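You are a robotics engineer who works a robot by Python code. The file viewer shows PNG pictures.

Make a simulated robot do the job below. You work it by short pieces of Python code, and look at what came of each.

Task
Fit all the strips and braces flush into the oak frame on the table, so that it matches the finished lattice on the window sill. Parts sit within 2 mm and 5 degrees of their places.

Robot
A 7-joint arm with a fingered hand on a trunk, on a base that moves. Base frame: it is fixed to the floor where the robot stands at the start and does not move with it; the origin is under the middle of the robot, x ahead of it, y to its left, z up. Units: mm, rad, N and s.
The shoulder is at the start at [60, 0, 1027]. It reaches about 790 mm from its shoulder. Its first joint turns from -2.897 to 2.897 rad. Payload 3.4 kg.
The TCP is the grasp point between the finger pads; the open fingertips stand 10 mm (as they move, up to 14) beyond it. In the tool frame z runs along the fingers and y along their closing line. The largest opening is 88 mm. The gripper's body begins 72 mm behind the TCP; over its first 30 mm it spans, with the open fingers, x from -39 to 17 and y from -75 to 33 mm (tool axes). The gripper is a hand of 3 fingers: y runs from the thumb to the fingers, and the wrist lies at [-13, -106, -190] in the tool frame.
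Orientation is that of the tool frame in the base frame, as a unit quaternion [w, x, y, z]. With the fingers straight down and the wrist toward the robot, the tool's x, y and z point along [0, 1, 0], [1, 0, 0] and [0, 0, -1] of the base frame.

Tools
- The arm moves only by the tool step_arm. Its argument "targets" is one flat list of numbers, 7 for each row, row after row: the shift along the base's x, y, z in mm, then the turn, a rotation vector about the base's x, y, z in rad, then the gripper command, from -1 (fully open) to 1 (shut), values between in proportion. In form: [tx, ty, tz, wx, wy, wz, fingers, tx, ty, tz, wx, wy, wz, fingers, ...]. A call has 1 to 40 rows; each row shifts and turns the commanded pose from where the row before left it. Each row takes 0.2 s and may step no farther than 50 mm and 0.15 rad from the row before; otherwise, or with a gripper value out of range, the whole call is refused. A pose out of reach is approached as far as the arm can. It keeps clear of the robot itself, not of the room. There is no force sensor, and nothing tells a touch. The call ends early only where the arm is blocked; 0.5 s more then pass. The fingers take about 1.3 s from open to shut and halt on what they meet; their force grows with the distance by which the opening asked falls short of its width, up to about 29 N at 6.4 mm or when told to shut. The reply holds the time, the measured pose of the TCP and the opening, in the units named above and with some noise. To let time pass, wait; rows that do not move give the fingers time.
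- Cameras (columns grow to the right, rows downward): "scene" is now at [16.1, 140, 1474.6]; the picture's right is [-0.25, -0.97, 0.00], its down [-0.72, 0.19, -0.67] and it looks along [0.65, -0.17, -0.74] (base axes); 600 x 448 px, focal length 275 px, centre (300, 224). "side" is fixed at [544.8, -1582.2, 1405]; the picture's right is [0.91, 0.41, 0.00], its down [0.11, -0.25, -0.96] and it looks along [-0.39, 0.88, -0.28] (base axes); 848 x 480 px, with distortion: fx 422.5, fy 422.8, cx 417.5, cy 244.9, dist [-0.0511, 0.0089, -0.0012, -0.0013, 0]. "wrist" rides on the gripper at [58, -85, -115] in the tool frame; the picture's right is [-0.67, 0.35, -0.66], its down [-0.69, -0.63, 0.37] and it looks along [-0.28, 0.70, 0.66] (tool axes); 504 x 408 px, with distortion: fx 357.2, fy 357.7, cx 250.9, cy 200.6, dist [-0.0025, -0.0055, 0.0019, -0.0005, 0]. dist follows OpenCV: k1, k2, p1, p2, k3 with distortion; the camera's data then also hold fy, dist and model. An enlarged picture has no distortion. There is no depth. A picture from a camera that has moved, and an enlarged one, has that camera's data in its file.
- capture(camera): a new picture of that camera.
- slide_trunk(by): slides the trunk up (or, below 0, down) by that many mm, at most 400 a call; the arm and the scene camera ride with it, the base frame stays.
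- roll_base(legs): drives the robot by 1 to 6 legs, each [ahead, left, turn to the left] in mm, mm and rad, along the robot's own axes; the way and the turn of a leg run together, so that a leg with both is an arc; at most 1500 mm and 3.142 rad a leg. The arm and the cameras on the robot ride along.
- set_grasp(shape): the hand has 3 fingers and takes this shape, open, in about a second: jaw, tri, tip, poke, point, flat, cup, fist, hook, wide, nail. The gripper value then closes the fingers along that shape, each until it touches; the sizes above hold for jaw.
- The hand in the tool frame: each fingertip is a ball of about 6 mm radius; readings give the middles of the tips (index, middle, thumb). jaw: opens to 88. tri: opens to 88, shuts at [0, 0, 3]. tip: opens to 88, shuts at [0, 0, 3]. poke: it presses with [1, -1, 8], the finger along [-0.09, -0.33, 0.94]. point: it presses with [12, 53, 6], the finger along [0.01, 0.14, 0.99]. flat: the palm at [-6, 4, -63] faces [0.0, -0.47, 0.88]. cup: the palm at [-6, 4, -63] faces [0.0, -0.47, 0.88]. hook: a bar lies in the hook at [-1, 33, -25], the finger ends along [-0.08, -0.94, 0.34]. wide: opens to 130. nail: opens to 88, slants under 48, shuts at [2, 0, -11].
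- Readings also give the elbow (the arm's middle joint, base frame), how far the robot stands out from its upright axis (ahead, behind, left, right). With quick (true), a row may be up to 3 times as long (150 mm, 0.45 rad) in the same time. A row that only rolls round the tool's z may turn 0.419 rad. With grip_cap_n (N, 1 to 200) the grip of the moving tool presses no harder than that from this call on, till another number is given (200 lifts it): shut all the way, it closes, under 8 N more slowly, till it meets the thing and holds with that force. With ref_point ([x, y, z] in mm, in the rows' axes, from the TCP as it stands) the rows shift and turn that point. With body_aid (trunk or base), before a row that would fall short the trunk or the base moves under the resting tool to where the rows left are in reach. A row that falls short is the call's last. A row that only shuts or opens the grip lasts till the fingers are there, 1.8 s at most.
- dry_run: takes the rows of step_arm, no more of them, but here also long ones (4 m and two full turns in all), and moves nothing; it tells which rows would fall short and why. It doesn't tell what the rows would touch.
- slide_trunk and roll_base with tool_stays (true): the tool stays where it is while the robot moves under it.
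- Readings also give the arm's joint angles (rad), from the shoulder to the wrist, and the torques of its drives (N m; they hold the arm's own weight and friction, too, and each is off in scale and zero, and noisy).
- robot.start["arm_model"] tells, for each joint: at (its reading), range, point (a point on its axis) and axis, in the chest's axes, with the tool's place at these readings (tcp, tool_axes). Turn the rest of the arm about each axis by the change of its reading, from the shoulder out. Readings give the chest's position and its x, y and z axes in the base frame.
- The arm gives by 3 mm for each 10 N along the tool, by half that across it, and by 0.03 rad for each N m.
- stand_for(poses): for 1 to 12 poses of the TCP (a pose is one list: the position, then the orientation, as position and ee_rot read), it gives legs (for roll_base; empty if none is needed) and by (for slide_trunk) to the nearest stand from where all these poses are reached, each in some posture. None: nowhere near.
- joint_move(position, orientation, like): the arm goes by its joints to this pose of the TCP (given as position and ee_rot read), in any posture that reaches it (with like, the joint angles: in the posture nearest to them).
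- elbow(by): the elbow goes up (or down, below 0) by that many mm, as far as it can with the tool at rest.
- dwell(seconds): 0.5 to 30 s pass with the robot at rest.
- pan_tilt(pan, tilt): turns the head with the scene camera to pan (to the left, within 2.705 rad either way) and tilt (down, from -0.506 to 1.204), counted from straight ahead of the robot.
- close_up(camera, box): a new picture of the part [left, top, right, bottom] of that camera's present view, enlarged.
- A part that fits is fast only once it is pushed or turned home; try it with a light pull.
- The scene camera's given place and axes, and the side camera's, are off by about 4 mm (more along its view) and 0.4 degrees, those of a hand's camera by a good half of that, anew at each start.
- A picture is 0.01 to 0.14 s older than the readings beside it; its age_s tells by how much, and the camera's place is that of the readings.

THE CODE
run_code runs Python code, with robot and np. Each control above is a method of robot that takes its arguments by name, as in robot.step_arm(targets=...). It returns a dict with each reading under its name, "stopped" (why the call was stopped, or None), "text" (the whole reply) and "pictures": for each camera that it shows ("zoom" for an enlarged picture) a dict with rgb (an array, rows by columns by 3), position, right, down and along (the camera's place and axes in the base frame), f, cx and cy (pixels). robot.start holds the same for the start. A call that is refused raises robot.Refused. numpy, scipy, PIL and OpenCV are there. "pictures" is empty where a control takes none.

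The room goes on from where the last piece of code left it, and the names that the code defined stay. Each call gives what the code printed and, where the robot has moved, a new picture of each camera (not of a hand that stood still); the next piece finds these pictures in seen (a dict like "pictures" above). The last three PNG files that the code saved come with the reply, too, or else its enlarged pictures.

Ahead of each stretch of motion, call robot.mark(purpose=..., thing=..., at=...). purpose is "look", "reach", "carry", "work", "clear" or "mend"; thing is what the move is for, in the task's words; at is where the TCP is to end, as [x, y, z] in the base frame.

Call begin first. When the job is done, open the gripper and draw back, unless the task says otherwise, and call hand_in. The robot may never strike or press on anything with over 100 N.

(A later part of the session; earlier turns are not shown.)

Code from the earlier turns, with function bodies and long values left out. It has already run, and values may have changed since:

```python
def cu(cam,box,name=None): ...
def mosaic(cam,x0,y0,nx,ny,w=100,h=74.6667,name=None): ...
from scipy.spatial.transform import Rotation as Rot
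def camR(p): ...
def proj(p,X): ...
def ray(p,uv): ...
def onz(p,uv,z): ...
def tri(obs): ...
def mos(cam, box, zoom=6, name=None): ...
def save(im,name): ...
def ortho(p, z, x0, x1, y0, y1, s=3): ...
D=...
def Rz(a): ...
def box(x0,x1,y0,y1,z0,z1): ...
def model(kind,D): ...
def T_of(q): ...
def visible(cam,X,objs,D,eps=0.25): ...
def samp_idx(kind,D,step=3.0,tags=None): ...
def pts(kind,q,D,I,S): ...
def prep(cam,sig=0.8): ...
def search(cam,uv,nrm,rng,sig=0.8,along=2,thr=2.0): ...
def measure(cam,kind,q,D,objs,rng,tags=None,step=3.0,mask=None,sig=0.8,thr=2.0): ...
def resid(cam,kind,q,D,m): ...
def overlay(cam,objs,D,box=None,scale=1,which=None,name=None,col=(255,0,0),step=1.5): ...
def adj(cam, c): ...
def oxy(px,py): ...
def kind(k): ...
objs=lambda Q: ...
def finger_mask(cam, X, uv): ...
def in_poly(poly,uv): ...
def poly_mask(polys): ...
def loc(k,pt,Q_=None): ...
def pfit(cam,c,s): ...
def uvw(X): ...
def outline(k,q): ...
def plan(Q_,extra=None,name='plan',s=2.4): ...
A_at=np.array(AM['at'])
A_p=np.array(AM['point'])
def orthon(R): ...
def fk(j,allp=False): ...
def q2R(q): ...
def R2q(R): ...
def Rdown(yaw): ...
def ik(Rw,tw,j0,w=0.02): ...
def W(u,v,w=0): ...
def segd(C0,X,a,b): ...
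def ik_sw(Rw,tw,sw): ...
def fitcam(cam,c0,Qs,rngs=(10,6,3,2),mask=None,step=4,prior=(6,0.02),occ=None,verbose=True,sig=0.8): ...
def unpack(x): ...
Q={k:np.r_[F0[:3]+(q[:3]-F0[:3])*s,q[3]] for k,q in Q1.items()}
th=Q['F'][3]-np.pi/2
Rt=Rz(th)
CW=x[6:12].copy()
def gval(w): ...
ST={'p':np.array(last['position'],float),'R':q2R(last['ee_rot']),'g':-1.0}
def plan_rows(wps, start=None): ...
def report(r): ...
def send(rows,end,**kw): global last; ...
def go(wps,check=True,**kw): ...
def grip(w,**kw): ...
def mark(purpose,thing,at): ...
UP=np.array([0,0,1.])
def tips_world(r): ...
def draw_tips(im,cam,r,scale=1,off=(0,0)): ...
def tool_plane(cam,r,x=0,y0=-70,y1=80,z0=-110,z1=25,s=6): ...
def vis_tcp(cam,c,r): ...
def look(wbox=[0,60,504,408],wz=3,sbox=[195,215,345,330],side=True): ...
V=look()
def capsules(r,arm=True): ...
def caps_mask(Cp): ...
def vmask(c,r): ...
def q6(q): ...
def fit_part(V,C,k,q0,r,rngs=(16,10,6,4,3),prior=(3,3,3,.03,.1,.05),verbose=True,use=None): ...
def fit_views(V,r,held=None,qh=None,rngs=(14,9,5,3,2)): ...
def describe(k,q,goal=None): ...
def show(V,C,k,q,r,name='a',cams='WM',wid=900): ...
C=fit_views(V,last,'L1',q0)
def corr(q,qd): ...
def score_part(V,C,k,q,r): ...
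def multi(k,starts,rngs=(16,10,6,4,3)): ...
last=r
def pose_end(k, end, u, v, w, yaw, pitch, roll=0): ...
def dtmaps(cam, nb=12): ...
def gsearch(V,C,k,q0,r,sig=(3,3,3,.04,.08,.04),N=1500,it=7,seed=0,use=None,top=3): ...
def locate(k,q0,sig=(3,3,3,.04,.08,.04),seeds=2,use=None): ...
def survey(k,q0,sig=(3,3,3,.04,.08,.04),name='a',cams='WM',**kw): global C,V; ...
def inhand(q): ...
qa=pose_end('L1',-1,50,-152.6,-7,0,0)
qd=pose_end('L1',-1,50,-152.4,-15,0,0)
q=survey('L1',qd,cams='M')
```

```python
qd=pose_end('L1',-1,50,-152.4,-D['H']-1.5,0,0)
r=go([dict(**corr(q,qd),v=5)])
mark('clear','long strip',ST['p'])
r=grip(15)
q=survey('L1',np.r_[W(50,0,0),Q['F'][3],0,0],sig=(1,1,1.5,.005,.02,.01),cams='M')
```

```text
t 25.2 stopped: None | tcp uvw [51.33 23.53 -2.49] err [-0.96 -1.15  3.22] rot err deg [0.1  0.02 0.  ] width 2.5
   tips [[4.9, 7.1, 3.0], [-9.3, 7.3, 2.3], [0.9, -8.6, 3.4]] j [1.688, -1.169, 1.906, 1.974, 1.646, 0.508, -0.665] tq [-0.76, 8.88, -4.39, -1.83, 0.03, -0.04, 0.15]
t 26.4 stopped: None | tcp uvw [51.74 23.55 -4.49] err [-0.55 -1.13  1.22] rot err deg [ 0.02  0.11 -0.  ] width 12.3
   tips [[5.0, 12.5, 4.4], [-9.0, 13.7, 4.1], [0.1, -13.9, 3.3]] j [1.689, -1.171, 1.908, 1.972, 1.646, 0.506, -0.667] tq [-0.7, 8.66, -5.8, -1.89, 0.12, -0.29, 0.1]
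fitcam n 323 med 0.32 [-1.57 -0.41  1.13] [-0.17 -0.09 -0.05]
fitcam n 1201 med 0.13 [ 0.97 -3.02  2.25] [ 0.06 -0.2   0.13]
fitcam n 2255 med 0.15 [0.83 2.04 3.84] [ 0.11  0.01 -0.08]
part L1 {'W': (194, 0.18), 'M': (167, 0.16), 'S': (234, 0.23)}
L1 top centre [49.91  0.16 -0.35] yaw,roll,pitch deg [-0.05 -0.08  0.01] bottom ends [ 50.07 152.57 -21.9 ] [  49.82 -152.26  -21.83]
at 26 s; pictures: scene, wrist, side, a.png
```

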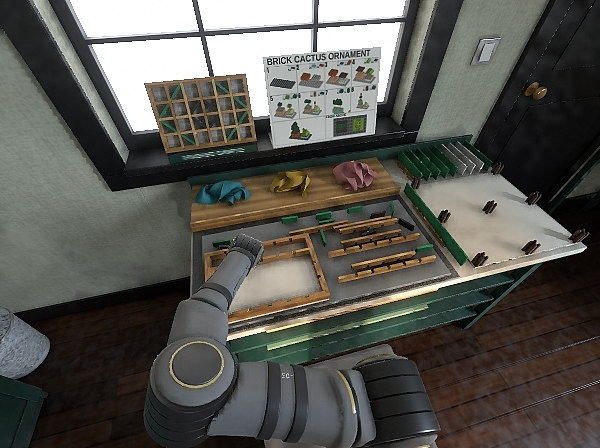

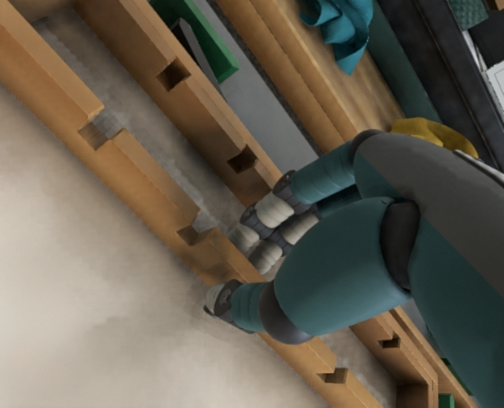

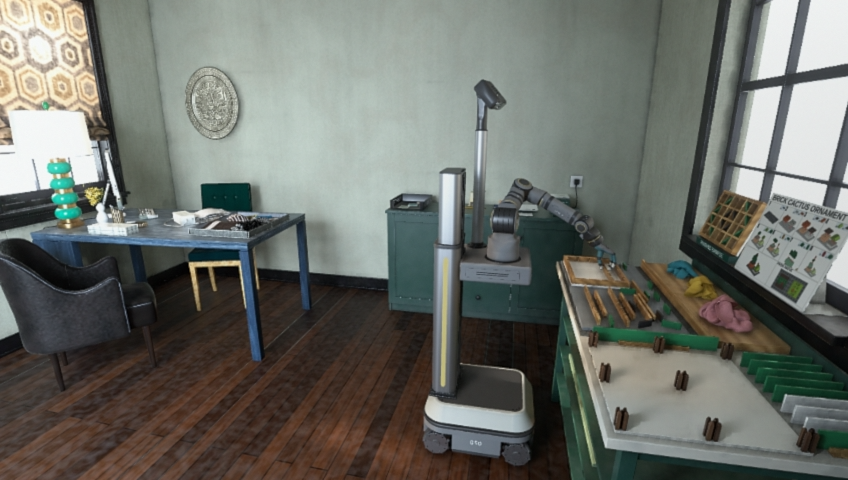

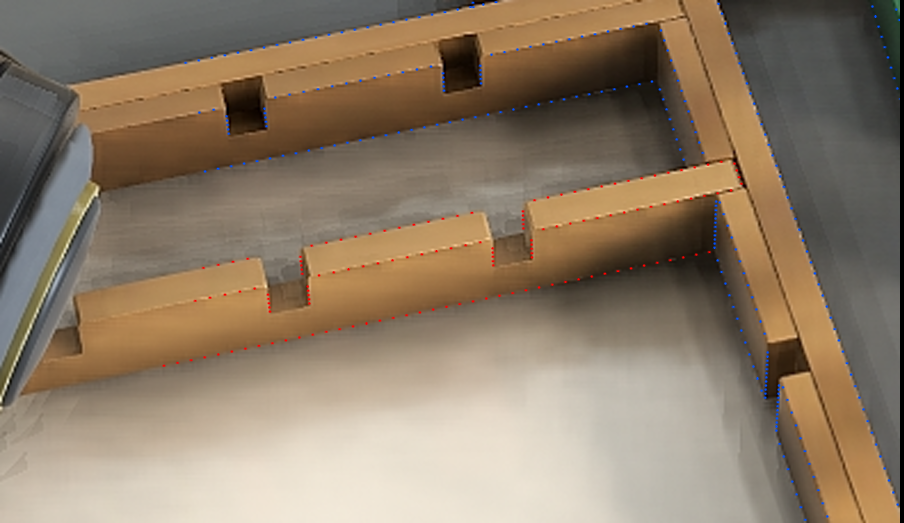

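```python
Q['L1']=np.r_[W(49.95,0.15,-0.15),Q['F'][3]]
def Rgrasp(yaw,al=0,be=0): return Rdown(yaw)@Rot.from_rotvec([-np.radians(al),0,0]).as_matrix()@Rot.from_rotvec([0,np.radians(be),0]).as_matrix()
def grasp_pose(k,x,depth,al=0,flip=False,dy=0,be=0):
    q=Q[k]; yaw=q[3]-np.pi/2+(np.pi if flip else 0); R=Rgrasp(yaw,al,be)
    m=loc(k,(x,0,-depth))+Rz(yaw)@[dy,0,0]
    return m-R@[0,-0.5,3.3],R
gp,gR=grasp_pose('L2',19.5,6.3,10,dy=-0.3)
mark('reach','long strip',gp)
r=go([dict(p=ST['p']+UP*55,v=25,r=35),dict(p=gp+UP*70,R=gR,g=gval(11.8),v=45,r=45),dict(p=gp+UP*17,v=20)])
def aim(k,gp,gR,name='a',box=[0,60,504,408]):
    global V,C
    V={'W':mos('wrist',box,3)}; C=fit_views(V,last)
    p,R=vis_tcp(V['W'],C['W'],last); e=p-gp
    print('vision tcp - grasp (uvw)',e@Rt,'rot',np.degrees(Rot.from_matrix(R@gR.T).as_rotvec()@Rt))
    if name: show(V,C,k,Q[k],last,name,'W',wid=700)
    return p,R
p,R=aim('L2',gp,gR)
```

```text
t 30.0 stopped: None | tcp uvw [  23.17 -337.9     4.81] err [-1.52 -2.29 -1.13] rot err deg [-0.01  0.05  0.12] width 10.4
   tips [[5.5, 12.1, 4.3], [-9.3, 12.0, 3.6], [0.5, -12.7, 3.0]] j [2.789, -1.089, 1.974, 2.068, 2.196, 1.175, -1.972] tq [-0.5, 8.28, -4.7, -2.1, 0.5, 0.25, 0.06]
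fitcam n 757 med 0.25 [-1.56 -0.12  0.11] [-0.11 -0.24  0.01]
vision tcp - grasp (uvw) [-1.45 -1.9  14.34] rot [0.04 0.06 0.29]
at 30 s; pictures: scene, wrist, side, a.png
```

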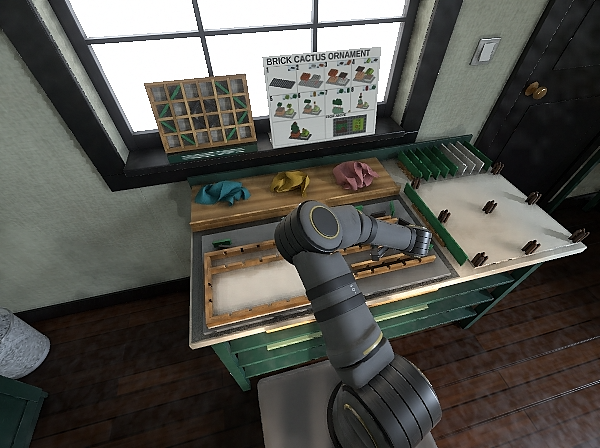

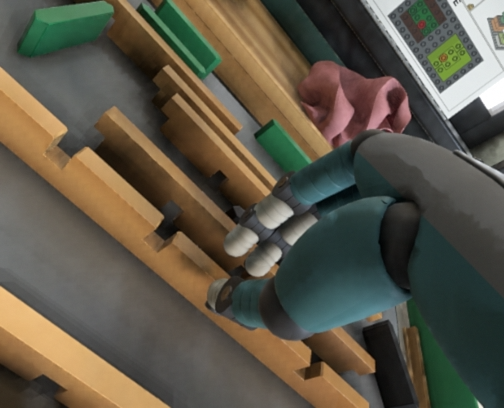

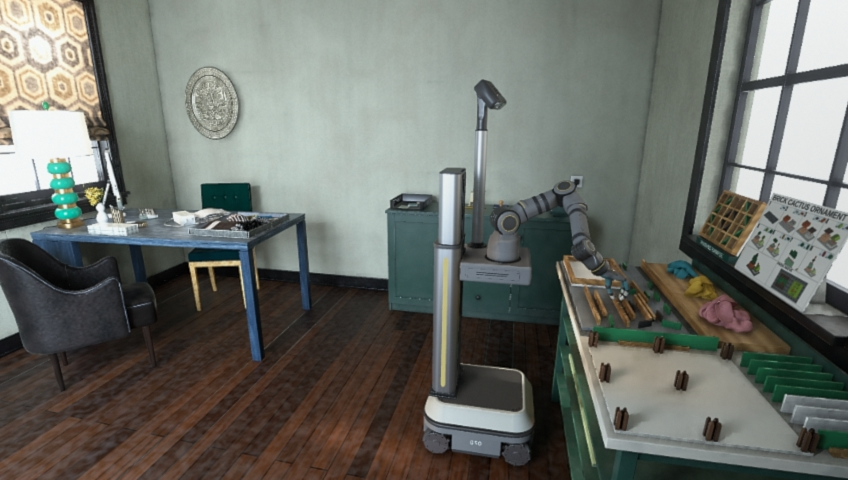

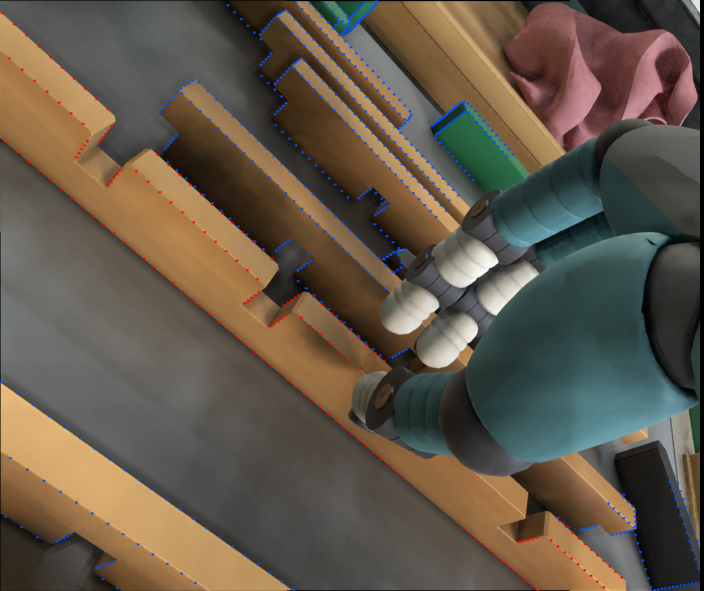

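```python
HE=[]
def note_he():
    if 'W' in V:
        a0=adj(V['W'],CW); HE.append((camR(a0)@(np.array(last['position'])-a0['position']),camR(a0)@q2R(last['ee_rot'])))
note_he()
e=p-gp; eh=e*[1,1,0]
r=go([dict(p=ST['p']-eh-UP*3,v=5,r=1.5),dict(p=ST['p']-e,v=6)])
p,R=aim('L2',gp,gR,name='a'); note_he()
```

```text
t 31.0 stopped: None | tcp uvw [  24.34 -334.56   -9.29] err [-1.8  -0.85 -0.89] rot err deg [-0.01  0.05  0.12] width 10.4
   tips [[5.5, 12.1, 4.3], [-9.3, 12.0, 3.6], [0.5, -12.7, 3.0]] j [2.798, -1.115, 2.005, 2.063, 2.236, 1.171, -1.993] tq [-0.35, 8.54, -4.76, -2.19, 0.49, 0.32, 0.07]
fitcam n 669 med 0.28 [-0.46 -0.3  -0.4 ] [-0.2  -0.13  0.02]
vision tcp - grasp (uvw) [-0.44  0.63  1.47] rot [-0.04  0.04  0.17]
at 31 s; pictures: scene, wrist, side, a.png
```

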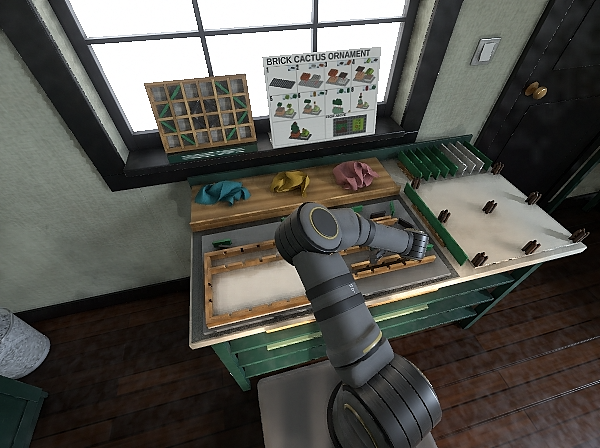

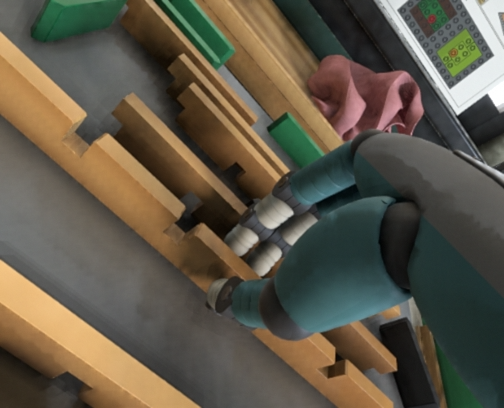

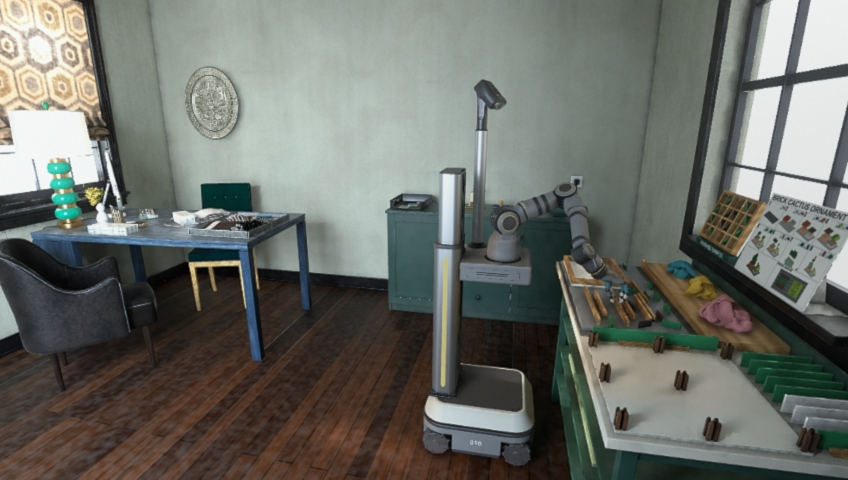

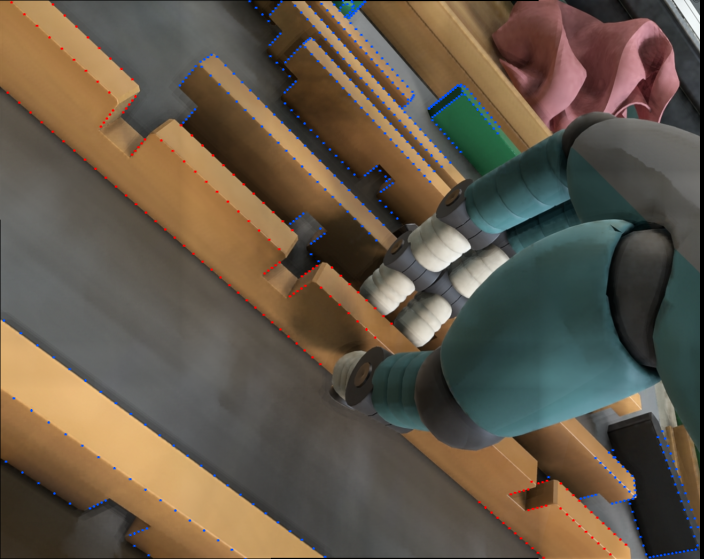

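```python
d=-UP*1.3
r=send([[*d,0,0,0,ST['g']],[0,0,0,0,0,0,1.0]],dict(p=ST['p']+d,g=1.0),grip_cap_n=7.5)
mark('carry','long strip',W(0,19,25))
r=go([dict(p=ST['p']+UP*45,v=16)])
q0=q6(Q['L2']); q0[2]+=44; q0[5]=-0.05
q=survey('L2',q0,sig=(3,3,3,.03,.12,.05),sbox=[300,205,460,300]); inhand(q); note_he()
```

```text
t 32.3 stopped: None | tcp uvw [  25.32 -334.24   -8.89] err [-0.82 -0.54  0.81] rot err deg [-0.01  0.05  0.12] width 3.7
   tips [[5.1, 8.4, 4.4], [-8.8, 7.6, 3.3], [0.4, -8.4, 1.9]] j [2.798, -1.119, 2.011, 2.061, 2.241, 1.169, -1.995] tq [-0.58, 8.69, -4.87, -2.22, 0.48, 0.28, 0.14]
t 33.5 stopped: None | tcp uvw [  24.42 -335.19   34.91] err [-1.72 -1.48 -0.39] rot err deg [-0.09 -0.02  0.02] width 3.7
   tips [[5.6, 8.1, 2.3], [-8.8, 7.6, 3.3], [0.4, -8.4, 1.9]] j [2.738, -1.03, 1.892, 2.082, 2.11, 1.175, -1.911] tq [-1.02, 9.02, -5.35, -2.09, 0.38, 0.29, 0.14]
fitcam n 513 med 0.19 [-1.34 -0.5  -0.73] [-0.1  -0.17  0.14]
fitcam n 330 med 0.07 [ 1.49 -2.98  1.14] [ 0.07 -0.26  0.13]
fitcam n 1607 med 0.16 [0.63 2.12 3.89] [ 0.11  0.02 -0.07]
part L2 {'W': (199, 0.17), 'S': (232, 0.29)}
L2 top centre [  23.99 -356.78   36.65] yaw,roll,pitch deg [ 1.15 -4.39 -2.1 ] bottom ends [  22.56 -203.68   20.8 ] [  28.69 -508.25    9.63]
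in hand: centre [-22.28   0.25  -2.41] yaw,pitch,roll [ 0.68 -2.23  5.72]
at 34 s; pictures: scene, wrist, side, a.png
```

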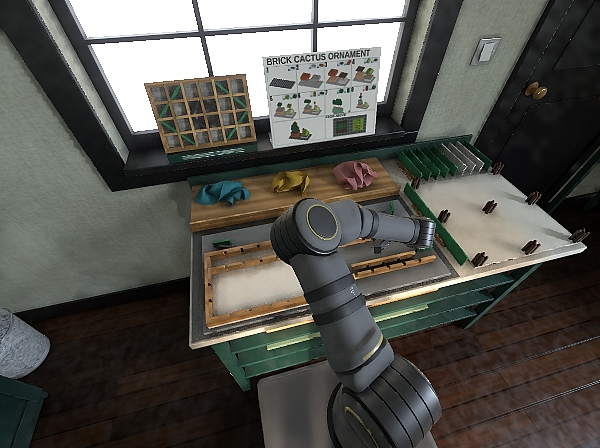

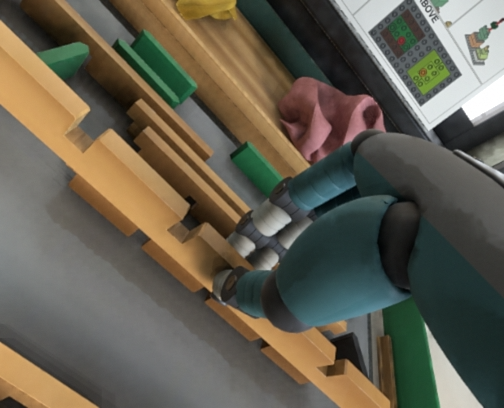

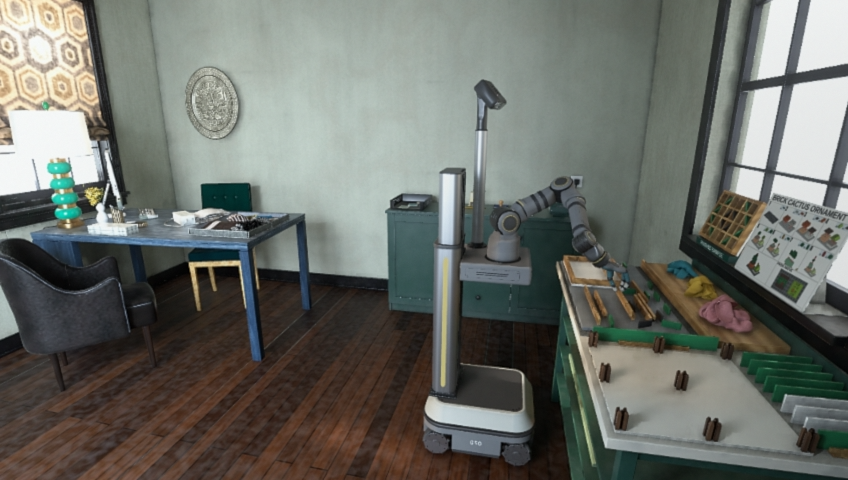

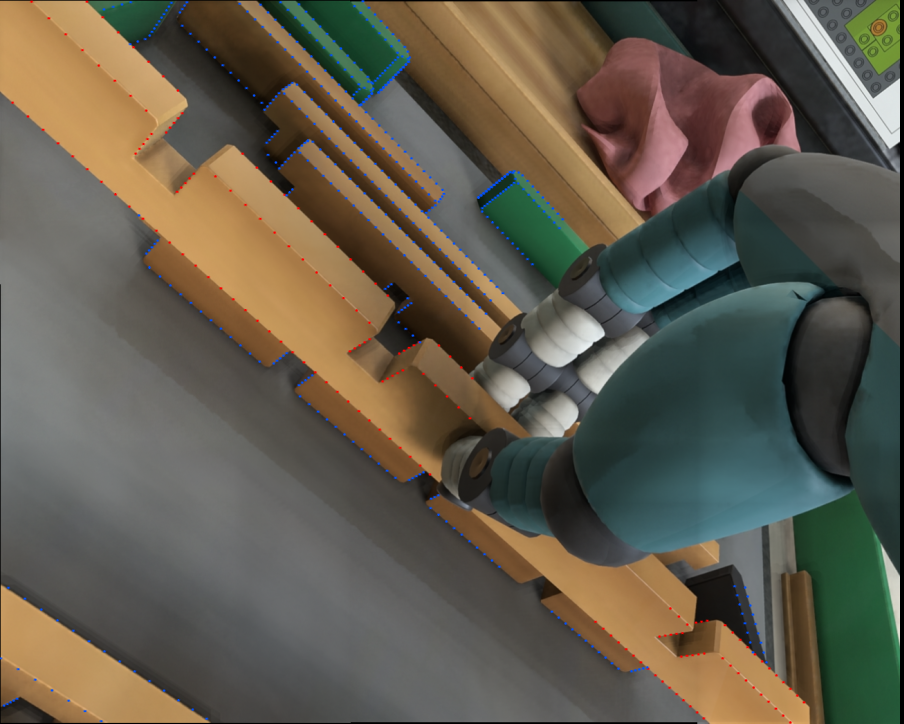

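```python
qd=pose_end('L2',-1,0,-150.3,5,0,-2.0)
c=corr(q,qd)
r=go([dict(p=(ST['p']+c['p'])/2+UP*22,R=c['R'],v=40,r=150),dict(**c,v=35)])
q=survey('L2',qd); inhand(q); note_he(); print(last['elbow'])
```

```text
t 36.7 stopped: None | tcp uvw [ 1.52 24.75 32.11] err [-0.92  0.45  1.88] rot err deg [ 0.26 -0.   -0.16] width 3.1
   tips [[5.1, 7.4, 3.1], [-8.8, 7.6, 3.3], [0.3, -7.3, 3.3]] j [1.518, -0.775, 1.92, 2.262, 1.902, 0.234, -1.059] tq [-1.2, 5.98, -3.82, -3.09, 0.16, -0.16, 0.13]
fitcam n 591 med 0.34 [-1.19 -1.08  0.46] [-0.27 -0.2   0.03]
fitcam n 1296 med 0.14 [ 0.84 -3.07  2.18] [ 0.05 -0.19  0.13]
fitcam n 2335 med 0.16 [0.85 2.12 3.88] [ 0.11  0.01 -0.08]
part L2 {'W': (197, 0.17), 'M': (188, 0.13), 'S': (289, 0.28)}
L2 top centre [ 0.68  4.15 33.44] yaw,roll,pitch deg [-1.32 -1.04 -2.79] bottom ends [  4.6  157.38  19.37] [  -2.42 -147.01    4.53]
in hand: centre [-20.97  -0.79  -2.6 ] yaw,pitch,roll [-0.46 -2.68  4.5 ]
[169.3, 284.5, 1205.8]
at 37 s; pictures: scene, wrist, side, a.png
```

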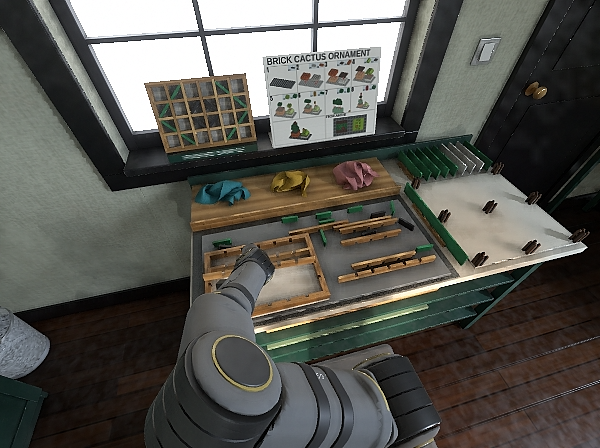

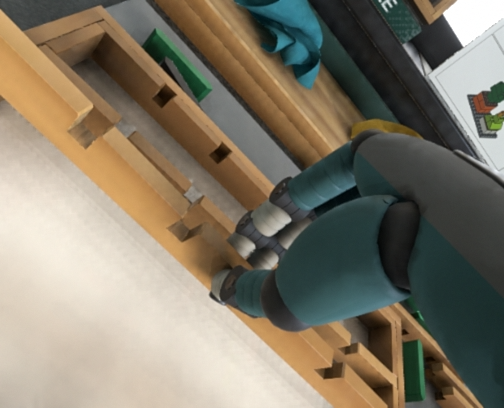

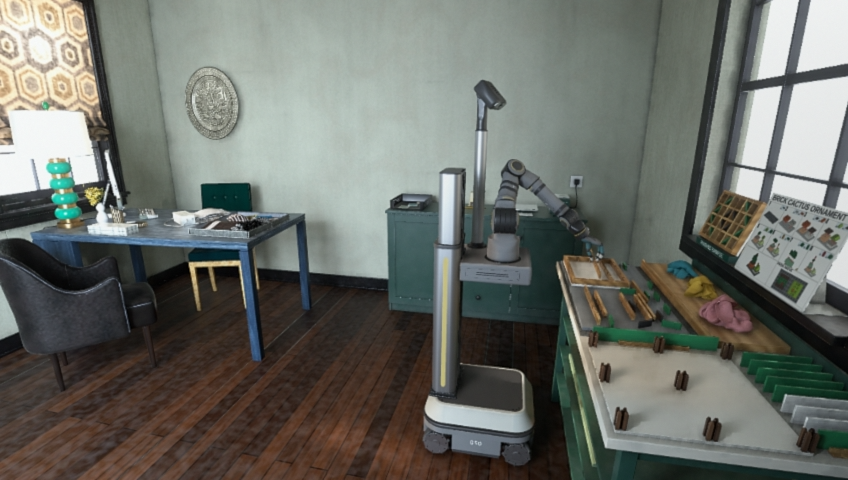

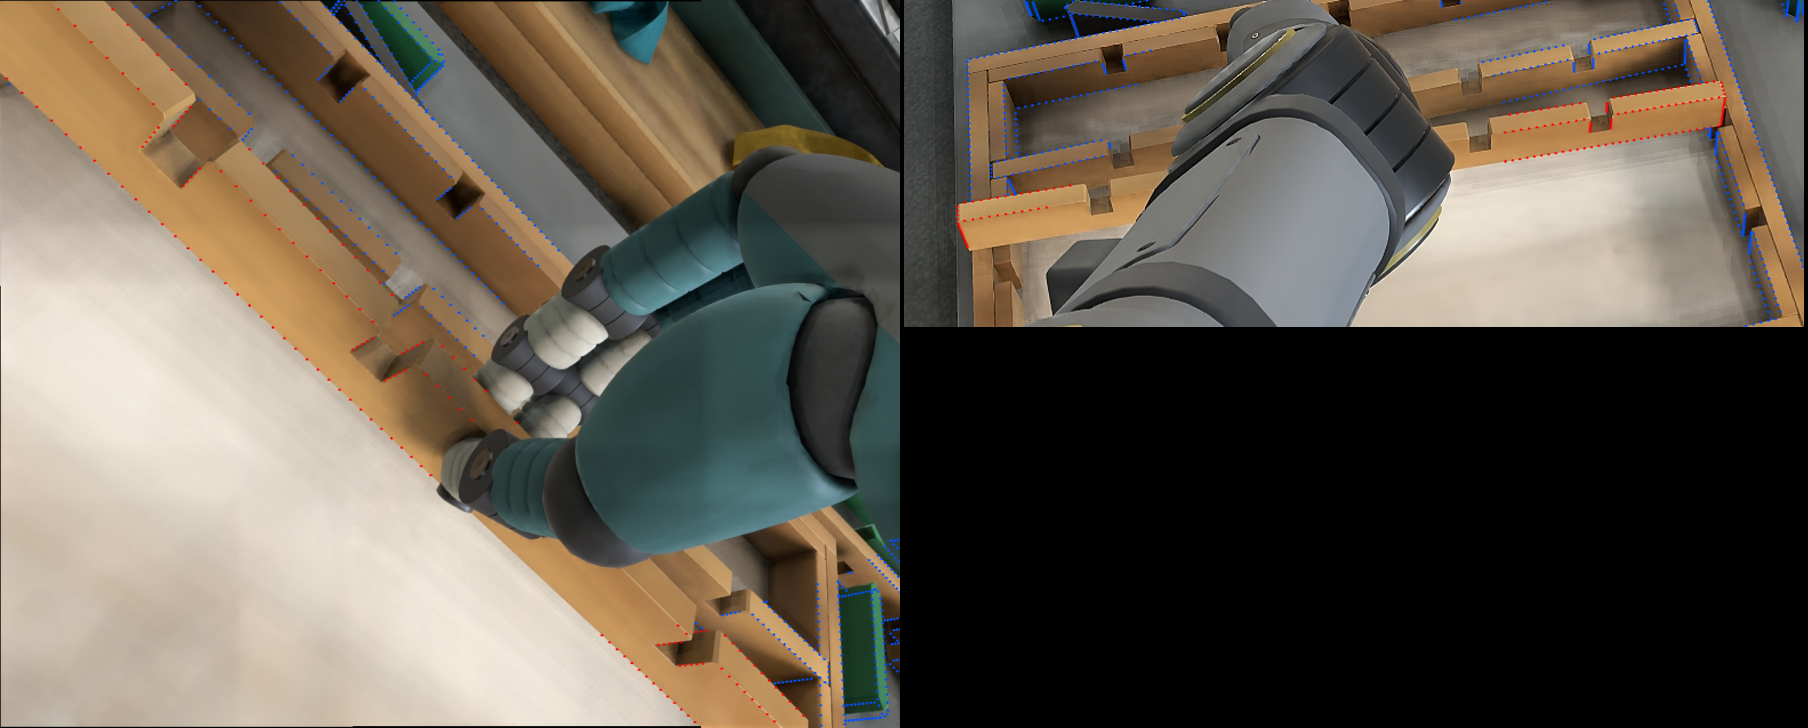

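```python
qa=pose_end('L2',-1,0,-150.5,2.5,0,-2.5); qd=pose_end('L2',-1,0,-151,-4,0,-2.2)
r=go([dict(**corr(q,qa),v=5),dict(**corr(q,qd),v=3)])
q=survey('L2',qd,cams='M'); inhand(q); note_he()
```

```text
t 38.1 stopped: None | tcp uvw [ 0.35 20.9  22.11] err [-0.87  0.27  2.2 ] rot err deg [ 0.06  0.   -0.09] width 3.1
   tips [[5.1, 7.4, 3.1], [-8.8, 7.6, 3.3], [0.3, -7.3, 3.3]] j [1.536, -0.833, 1.923, 2.264, 1.953, 0.295, -1.108] tq [-0.59, 6.34, -4.29, -2.77, 0.17, -0.06, 0.07]
fitcam n 510 med 0.32 [-1.27 -0.49  1.46] [-0.23 -0.15  0.09]
fitcam n 1332 med 0.13 [ 0.83 -3.05  2.16] [ 0.06 -0.19  0.13]
fitcam n 2318 med 0.16 [0.84 2.1  3.96] [ 0.11  0.02 -0.08]
part L2 {'W': (196, 0.19), 'M': (168, 0.14), 'S': (268, 0.24)}
L2 top centre [ 0.18  0.2  23.04] yaw,roll,pitch deg [-0.01 -0.19 -2.01] bottom ends [  0.27 153.28   6.89] [   0.23 -151.37   -3.81]
in hand: centre [-20.43  -1.11  -2.76] yaw,pitch,roll [-0.51 -2.65  4.38]
at 38 s; pictures: scene, wrist, side, a.png
```

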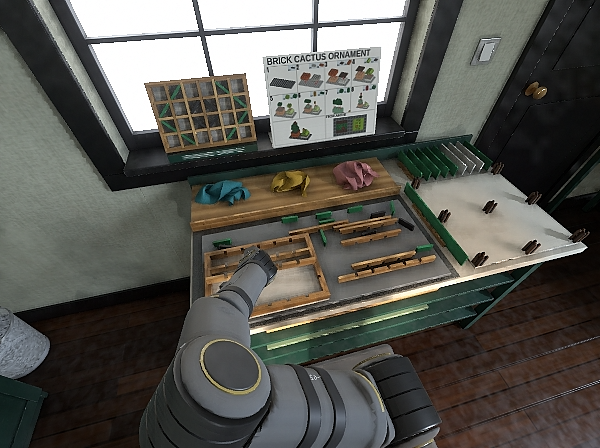

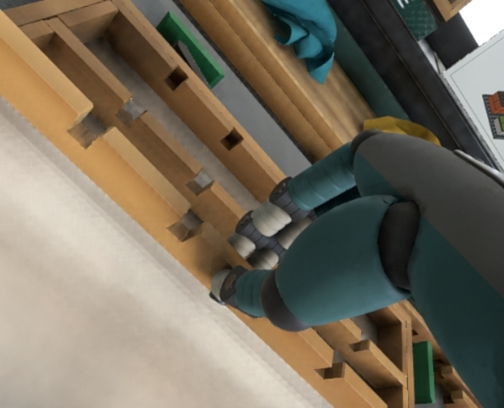

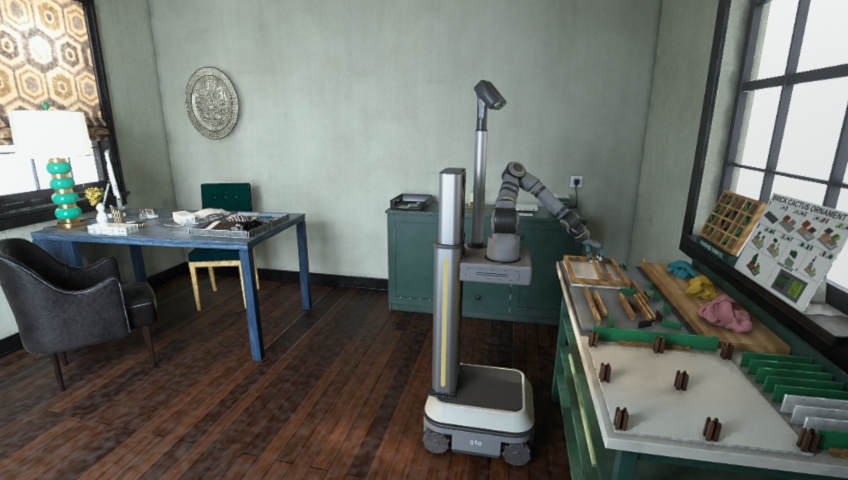

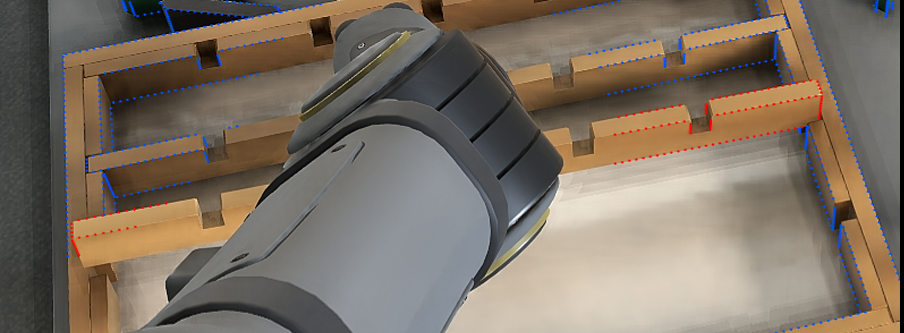

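```python
qa=pose_end('L2',-1,0,-152.9,-6,0,-1.6); qb=pose_end('L2',-1,0,-152.8,-7,0,0); qd=pose_end('L2',-1,0,-152.5,-13,0,0)
r=go([dict(**corr(q,qa),v=4),dict(**corr(q,qb),v=3),dict(**corr(q,qd),v=5)])
q=survey('L2',qd,cams='M'); inhand(q); note_he()
```

```text
t 39.9 stopped: None | tcp uvw [ 0.48 20.06  5.71] err [-0.54 -0.17  1.04] rot err deg [0.22 0.07 0.07] width 4.4
   tips [[4.1, 7.8, 4.6], [-8.8, 7.6, 3.3], [-0.5, -8.4, 1.9]] j [1.557, -0.892, 1.969, 2.248, 2.018, 0.293, -1.14] tq [-0.03, 6.43, -4.16, -1.93, 0.13, -0.17, 0.01]
fitcam n 411 med 0.27 [-1.7  -1.    0.45] [-0.31 -0.16  0.13]
fitcam n 1409 med 0.14 [ 0.77 -3.06  2.16] [ 0.06 -0.19  0.14]
fitcam n 2275 med 0.16 [0.85 2.09 3.88] [ 0.11  0.01 -0.08]
part L2 {'W': (204, 0.23), 'M': (158, 0.14), 'S': (265, 0.26)}
L2 top centre [-0.09  0.17  8.73] yaw,roll,pitch deg [-0.1  -0.36  2.04] bottom ends [  0.31 151.73 -18.18] [  -0.23 -152.91   -7.36]
in hand: centre [-20.55  -0.75  -3.75] yaw,pitch,roll [-0.53 -0.44  3.91]
at 40 s; pictures: scene, wrist, side, a.png
```

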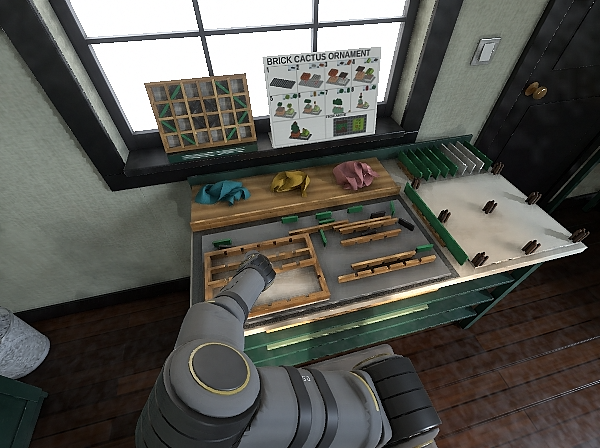

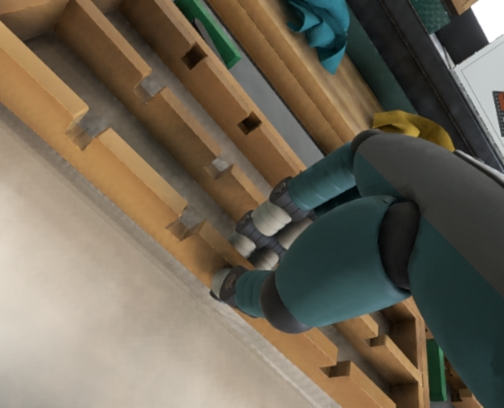

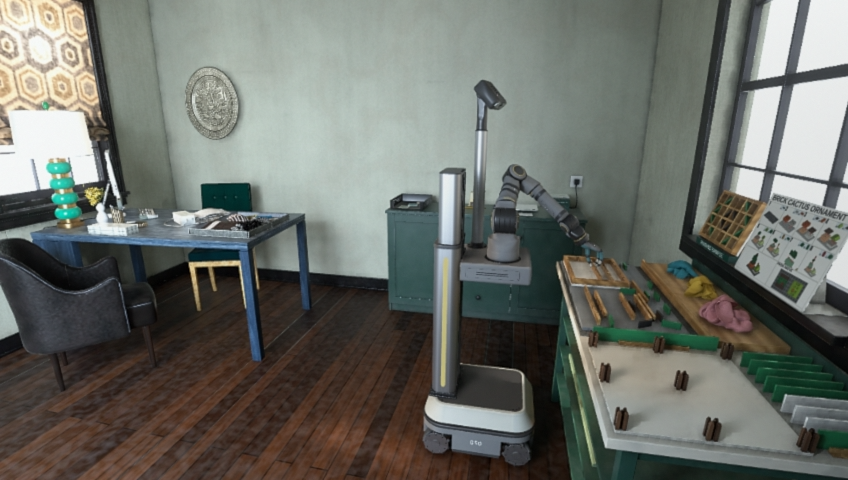

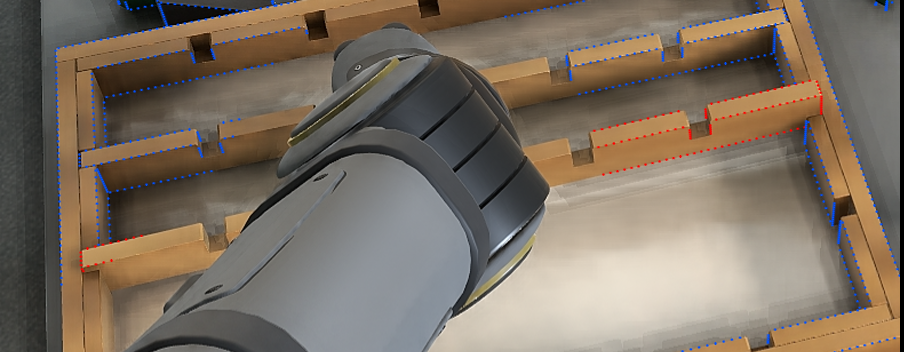

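```python
mark('carry','long strip',W(0,20,-3))
r=go([dict(p=ST['p']+Rt@[0,0.6,-3],v=3),dict(p=ST['p']+Rt@[0,0.6,-10],v=4)])
mark('clear','long strip',ST['p'])
r=grip(12)
q=survey('L2',np.r_[W(0,0,0),Q['F'][3],0,0],sig=(1,1,1.5,.005,.02,.01),cams='M'); note_he()
print(np.array([h[0] for h in HE]))
```

```text
t 40.9 stopped: None | tcp uvw [-0.16 20.39 -2.29] err [-1.19 -0.44  3.04] rot err deg [ 0.38  0.05 -0.02] width 3.6
   tips [[4.1, 7.8, 4.6], [-8.8, 7.6, 3.3], [-0.5, -8.4, 1.9]] j [1.557, -0.944, 1.976, 2.244, 2.073, 0.323, -1.152] tq [-1.05, 6.43, -3.16, -1.09, -0.03, 0.21, 0.01]
t 42.2 stopped: None | tcp uvw [-0.46 19.94 -4.19] err [-1.48 -0.89  1.14] rot err deg [ 0.38  0.05 -0.02] width 10.8
   tips [[4.8, 11.9, 4.5], [-9.7, 11.9, 3.1], [-0.2, -11.9, 2.2]] j [1.557, -0.948, 1.977, 2.244, 2.077, 0.325, -1.154] tq [-0.65, 7.44, -4.54, -2.32, 0.13, -0.1, 0.08]
fitcam n 306 med 0.24 [-2.27 -1.27 -0.27] [-0.29 -0.1   0.09]
fitcam n 1458 med 0.14 [ 0.85 -3.07  2.19] [ 0.06 -0.19  0.13]
fitcam n 2273 med 0.17 [0.84 2.09 3.78] [ 0.11  0.01 -0.07]
part L2 {'W': (196, 0.25), 'M': (152, 0.27), 'S': (260, 0.37)}
L2 top centre [-0.    0.03 -0.2 ] yaw,roll,pitch deg [-0.05 -0.17 -0.02] bottom ends [  0.2  152.45 -21.66] [  -0.07 -152.38  -21.78]
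[[ -5.08  29.84 150.71]
 [ -5.17  29.58 150.98]
 [ -6.01  28.06 150.49]
 [ -5.35  28.77 151.31]
 [ -5.02  29.   151.73]
 [ -5.5   28.29 151.25]
 [ -5.94  28.51 150.65]]
at 42 s; pictures: scene, wrist, side, a.png
```

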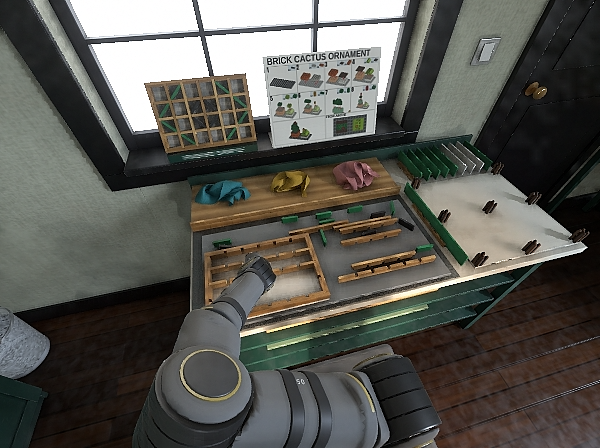

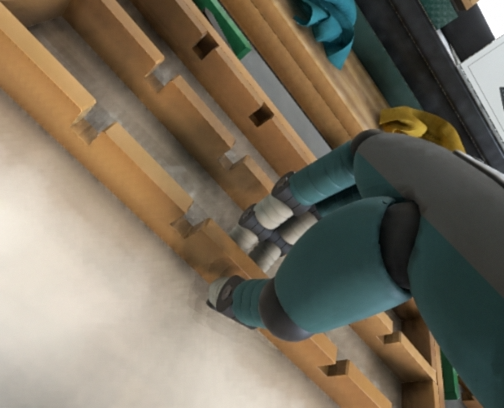

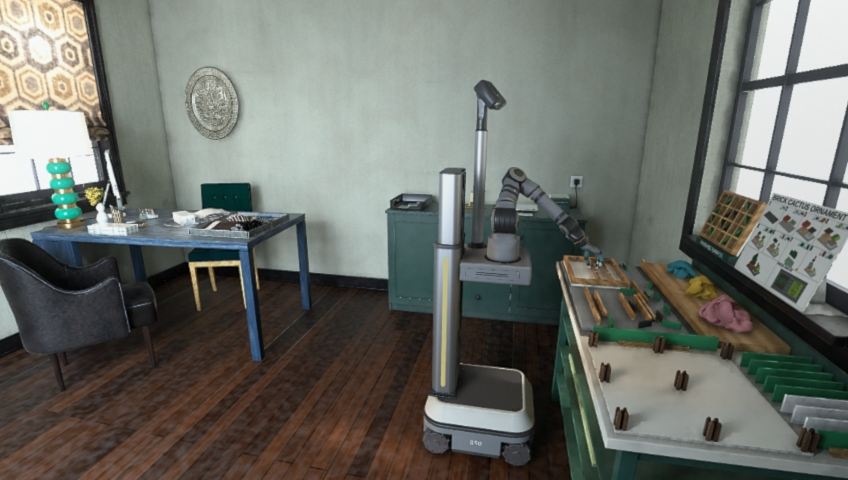

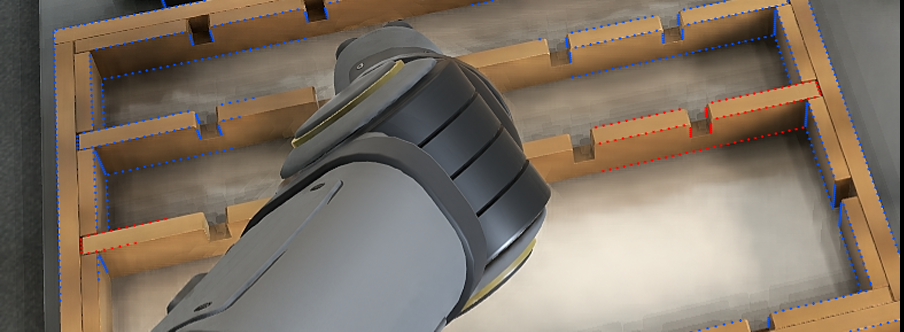

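```python
Q['L2']=np.r_[W(0,0.03,-0.15),Q['F'][3]]
def vis_tcp(cam,c,r=None):
    a1=adj(cam,c); Rc=camR(a1)
    return a1['position']+Rc.T@np.mean([h[0] for h in HE],0),Rc.T@orthon(np.mean([h[1] for h in HE],0))
gp,gR=grasp_pose('L3',19.5,6.3,10,dy=-0.3)
mark('reach','long strip',gp)
r=go([dict(p=ST['p']+UP*55,v=25,r=35),dict(p=gp+UP*70,R=gR,v=45,r=45),dict(p=gp+UP*17+Rt@[1.2,1.5,0],v=20)])
p,R=aim('L3',gp,gR); note_he()
```

```text
t 44.3 stopped: None | tcp uvw [ -30.4  -141.82   51.91] err [ 33.72 192.27  45.97] rot err deg [-1.45  3.05  0.38] width 11.3
   tips [[4.8, 11.9, 4.5], [-9.7, 11.9, 3.1], [-0.3, -12.8, 1.6]] j [1.716, -0.798, 1.592, 2.56, 2.117, 0.714, -1.71] tq [-0.28, 4.57, -3.63, -2.65, 0.22, 0.09, 0.07]
fitcam n 1172 med 0.28 [-0.88  0.26  0.84] [-0.29 -0.21 -0.03]
vision tcp - grasp (uvw) [ 35.22 194.11  62.78] rot [-1.47  3.2   0.38]
Traceback (most recent call last):
  File "code46", line 9, in <module>
    p,R=aim('L3',gp,gR); note_he()
        ~~~^^^^^^^^^^^^
  File "code39", line 16, in aim
    if name: show(V,C,k,Q[k],last,name,'W',wid=700)
             ~~~~^^^^^^^^^^^^^^^^^^^^^^^^^^^^^^^^^^
ValueError: max() iterable argument is empty
at 44 s; pictures: scene, wrist, side, 506_zoom.png, 507_zoom.png, 508_zoom.png
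```

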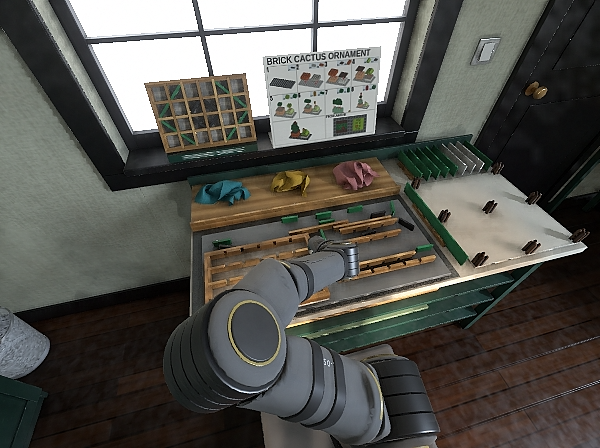

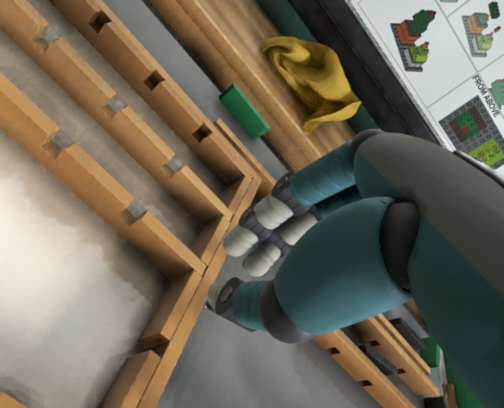

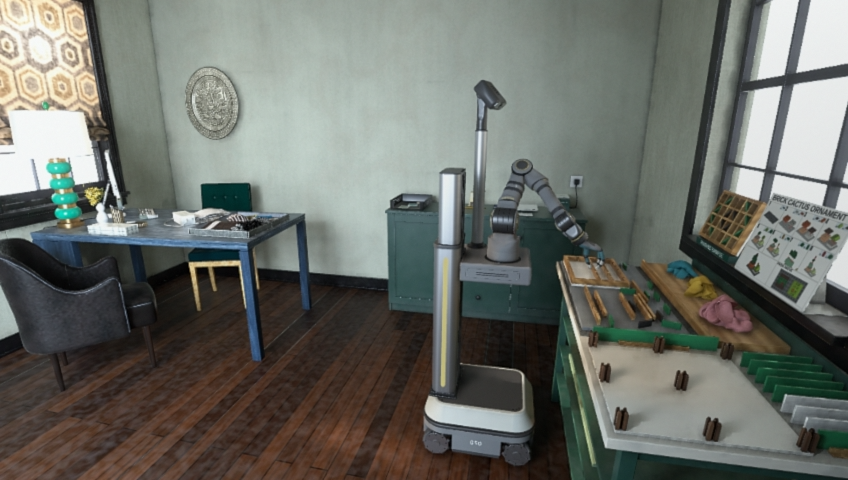

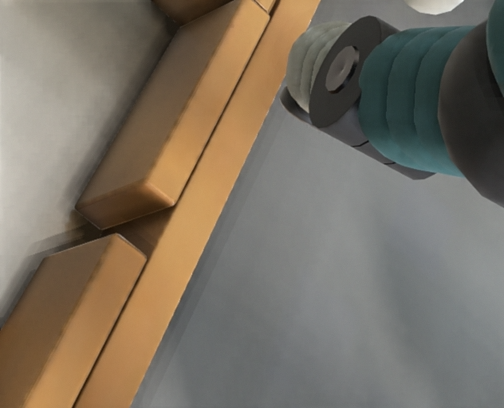

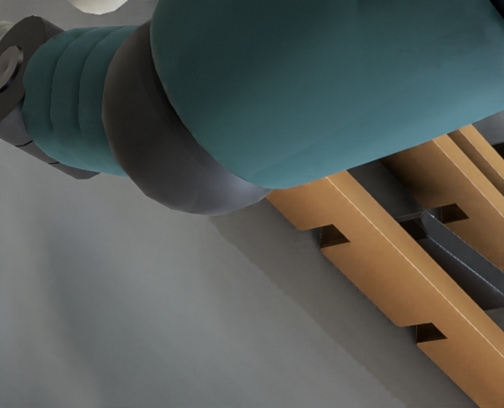

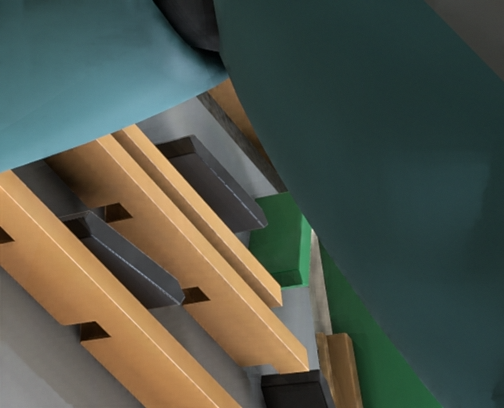

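```python
print(last['text'])
for j4 in (2.2,2.3,2.4,2.5,2.56):
    j=A_at.copy(); j[3]=j4; print(j4,np.linalg.norm(fk(j,True)[2][5]-A_p[1]))
def shoulder(r=None):
    r=r or last; return orthon(np.array(r['chest axes']).T)@A_p[1]+np.array(r['chest position'])
print(uvw(shoulder()))
def wdist(p,R): return np.linalg.norm(p+R@np.array([-13,-106,-190.])-shoulder())
print(wdist(gp,gR),wdist(gp+UP*60,gR),wdist(W(-50,20,25),Rgrasp(th,5)),wdist(np.array(last['position']),q2R(last['ee_rot'])))
ST.update(p=np.array(last['position'],float),R=q2R(last['ee_rot']))
rows,end=plan_rows([dict(p=W(-25,-250,60),R=gR,v=45,r=60),dict(p=gp+UP*55,R=gR,v=45,r=35),dict(p=gp+UP*17+Rt@[1.2,1.5,0],v=20)])
print(robot.dry_run(targets=[float(v) for v in rows.ravel()])['text'])
```

```text
time_s: 44.3
position: [546.1, 157.6, 859.4]
ee_rot: [0.048, 0.63, 0.774, 0.039]
width: 11.3
shape: jaw
fingertips: [[4.8, 11.9, 4.5], [-9.7, 11.9, 3.1], [-0.3, -12.8, 1.6]]
joint angles: [1.716, -0.798, 1.592, 2.56, 2.117, 0.714, -1.71]
joint torques: [-0.28, 4.57, -3.63, -2.65, 0.22, 0.09, 0.07]
elbow: [214.4, 280.8, 1207.5]
out of reach, approached as far as the arm can: row 8 (row 8: joint 4 at its end (1 is at the shoulder); short by 42.0 mm and 0.017 rad)
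joints allow a turn about the tool's z of: [1.92, -2.443]
trunk travel left (down, up): [-500.0, 90.0]
robot x, y, heading: [131.7, 77.7, 0.204]
stands out: [462.0, 278.0, 269.0, 264.0]
chest position: [133.4, 82.2, 1025.7]
chest axes: [[0.9797, 0.2005, 0.0005], [-0.2005, 0.9797, -0.0009], [-0.0006, 0.0007, 1.0]]
head pan, tilt: [-0.255, 0.838]
2.2 323.1915647058895
2.3 299.32874928786094
2.4 274.7944625080364
2.5 249.6726188733689
2.56 234.35680284466403
[-389.28 -136.52  218.54]
288.93258969399557 282.4434235188889 260.6184088379865 231.40925599496794
every row is in reach
fingertips at the last pose, as now bent (base frame): [[565.0, -31.0, 814.0], [567.0, -45.0, 815.0], [541.0, -41.0, 812.0]]
at 44 s; pictures: scene, wrist, side
```

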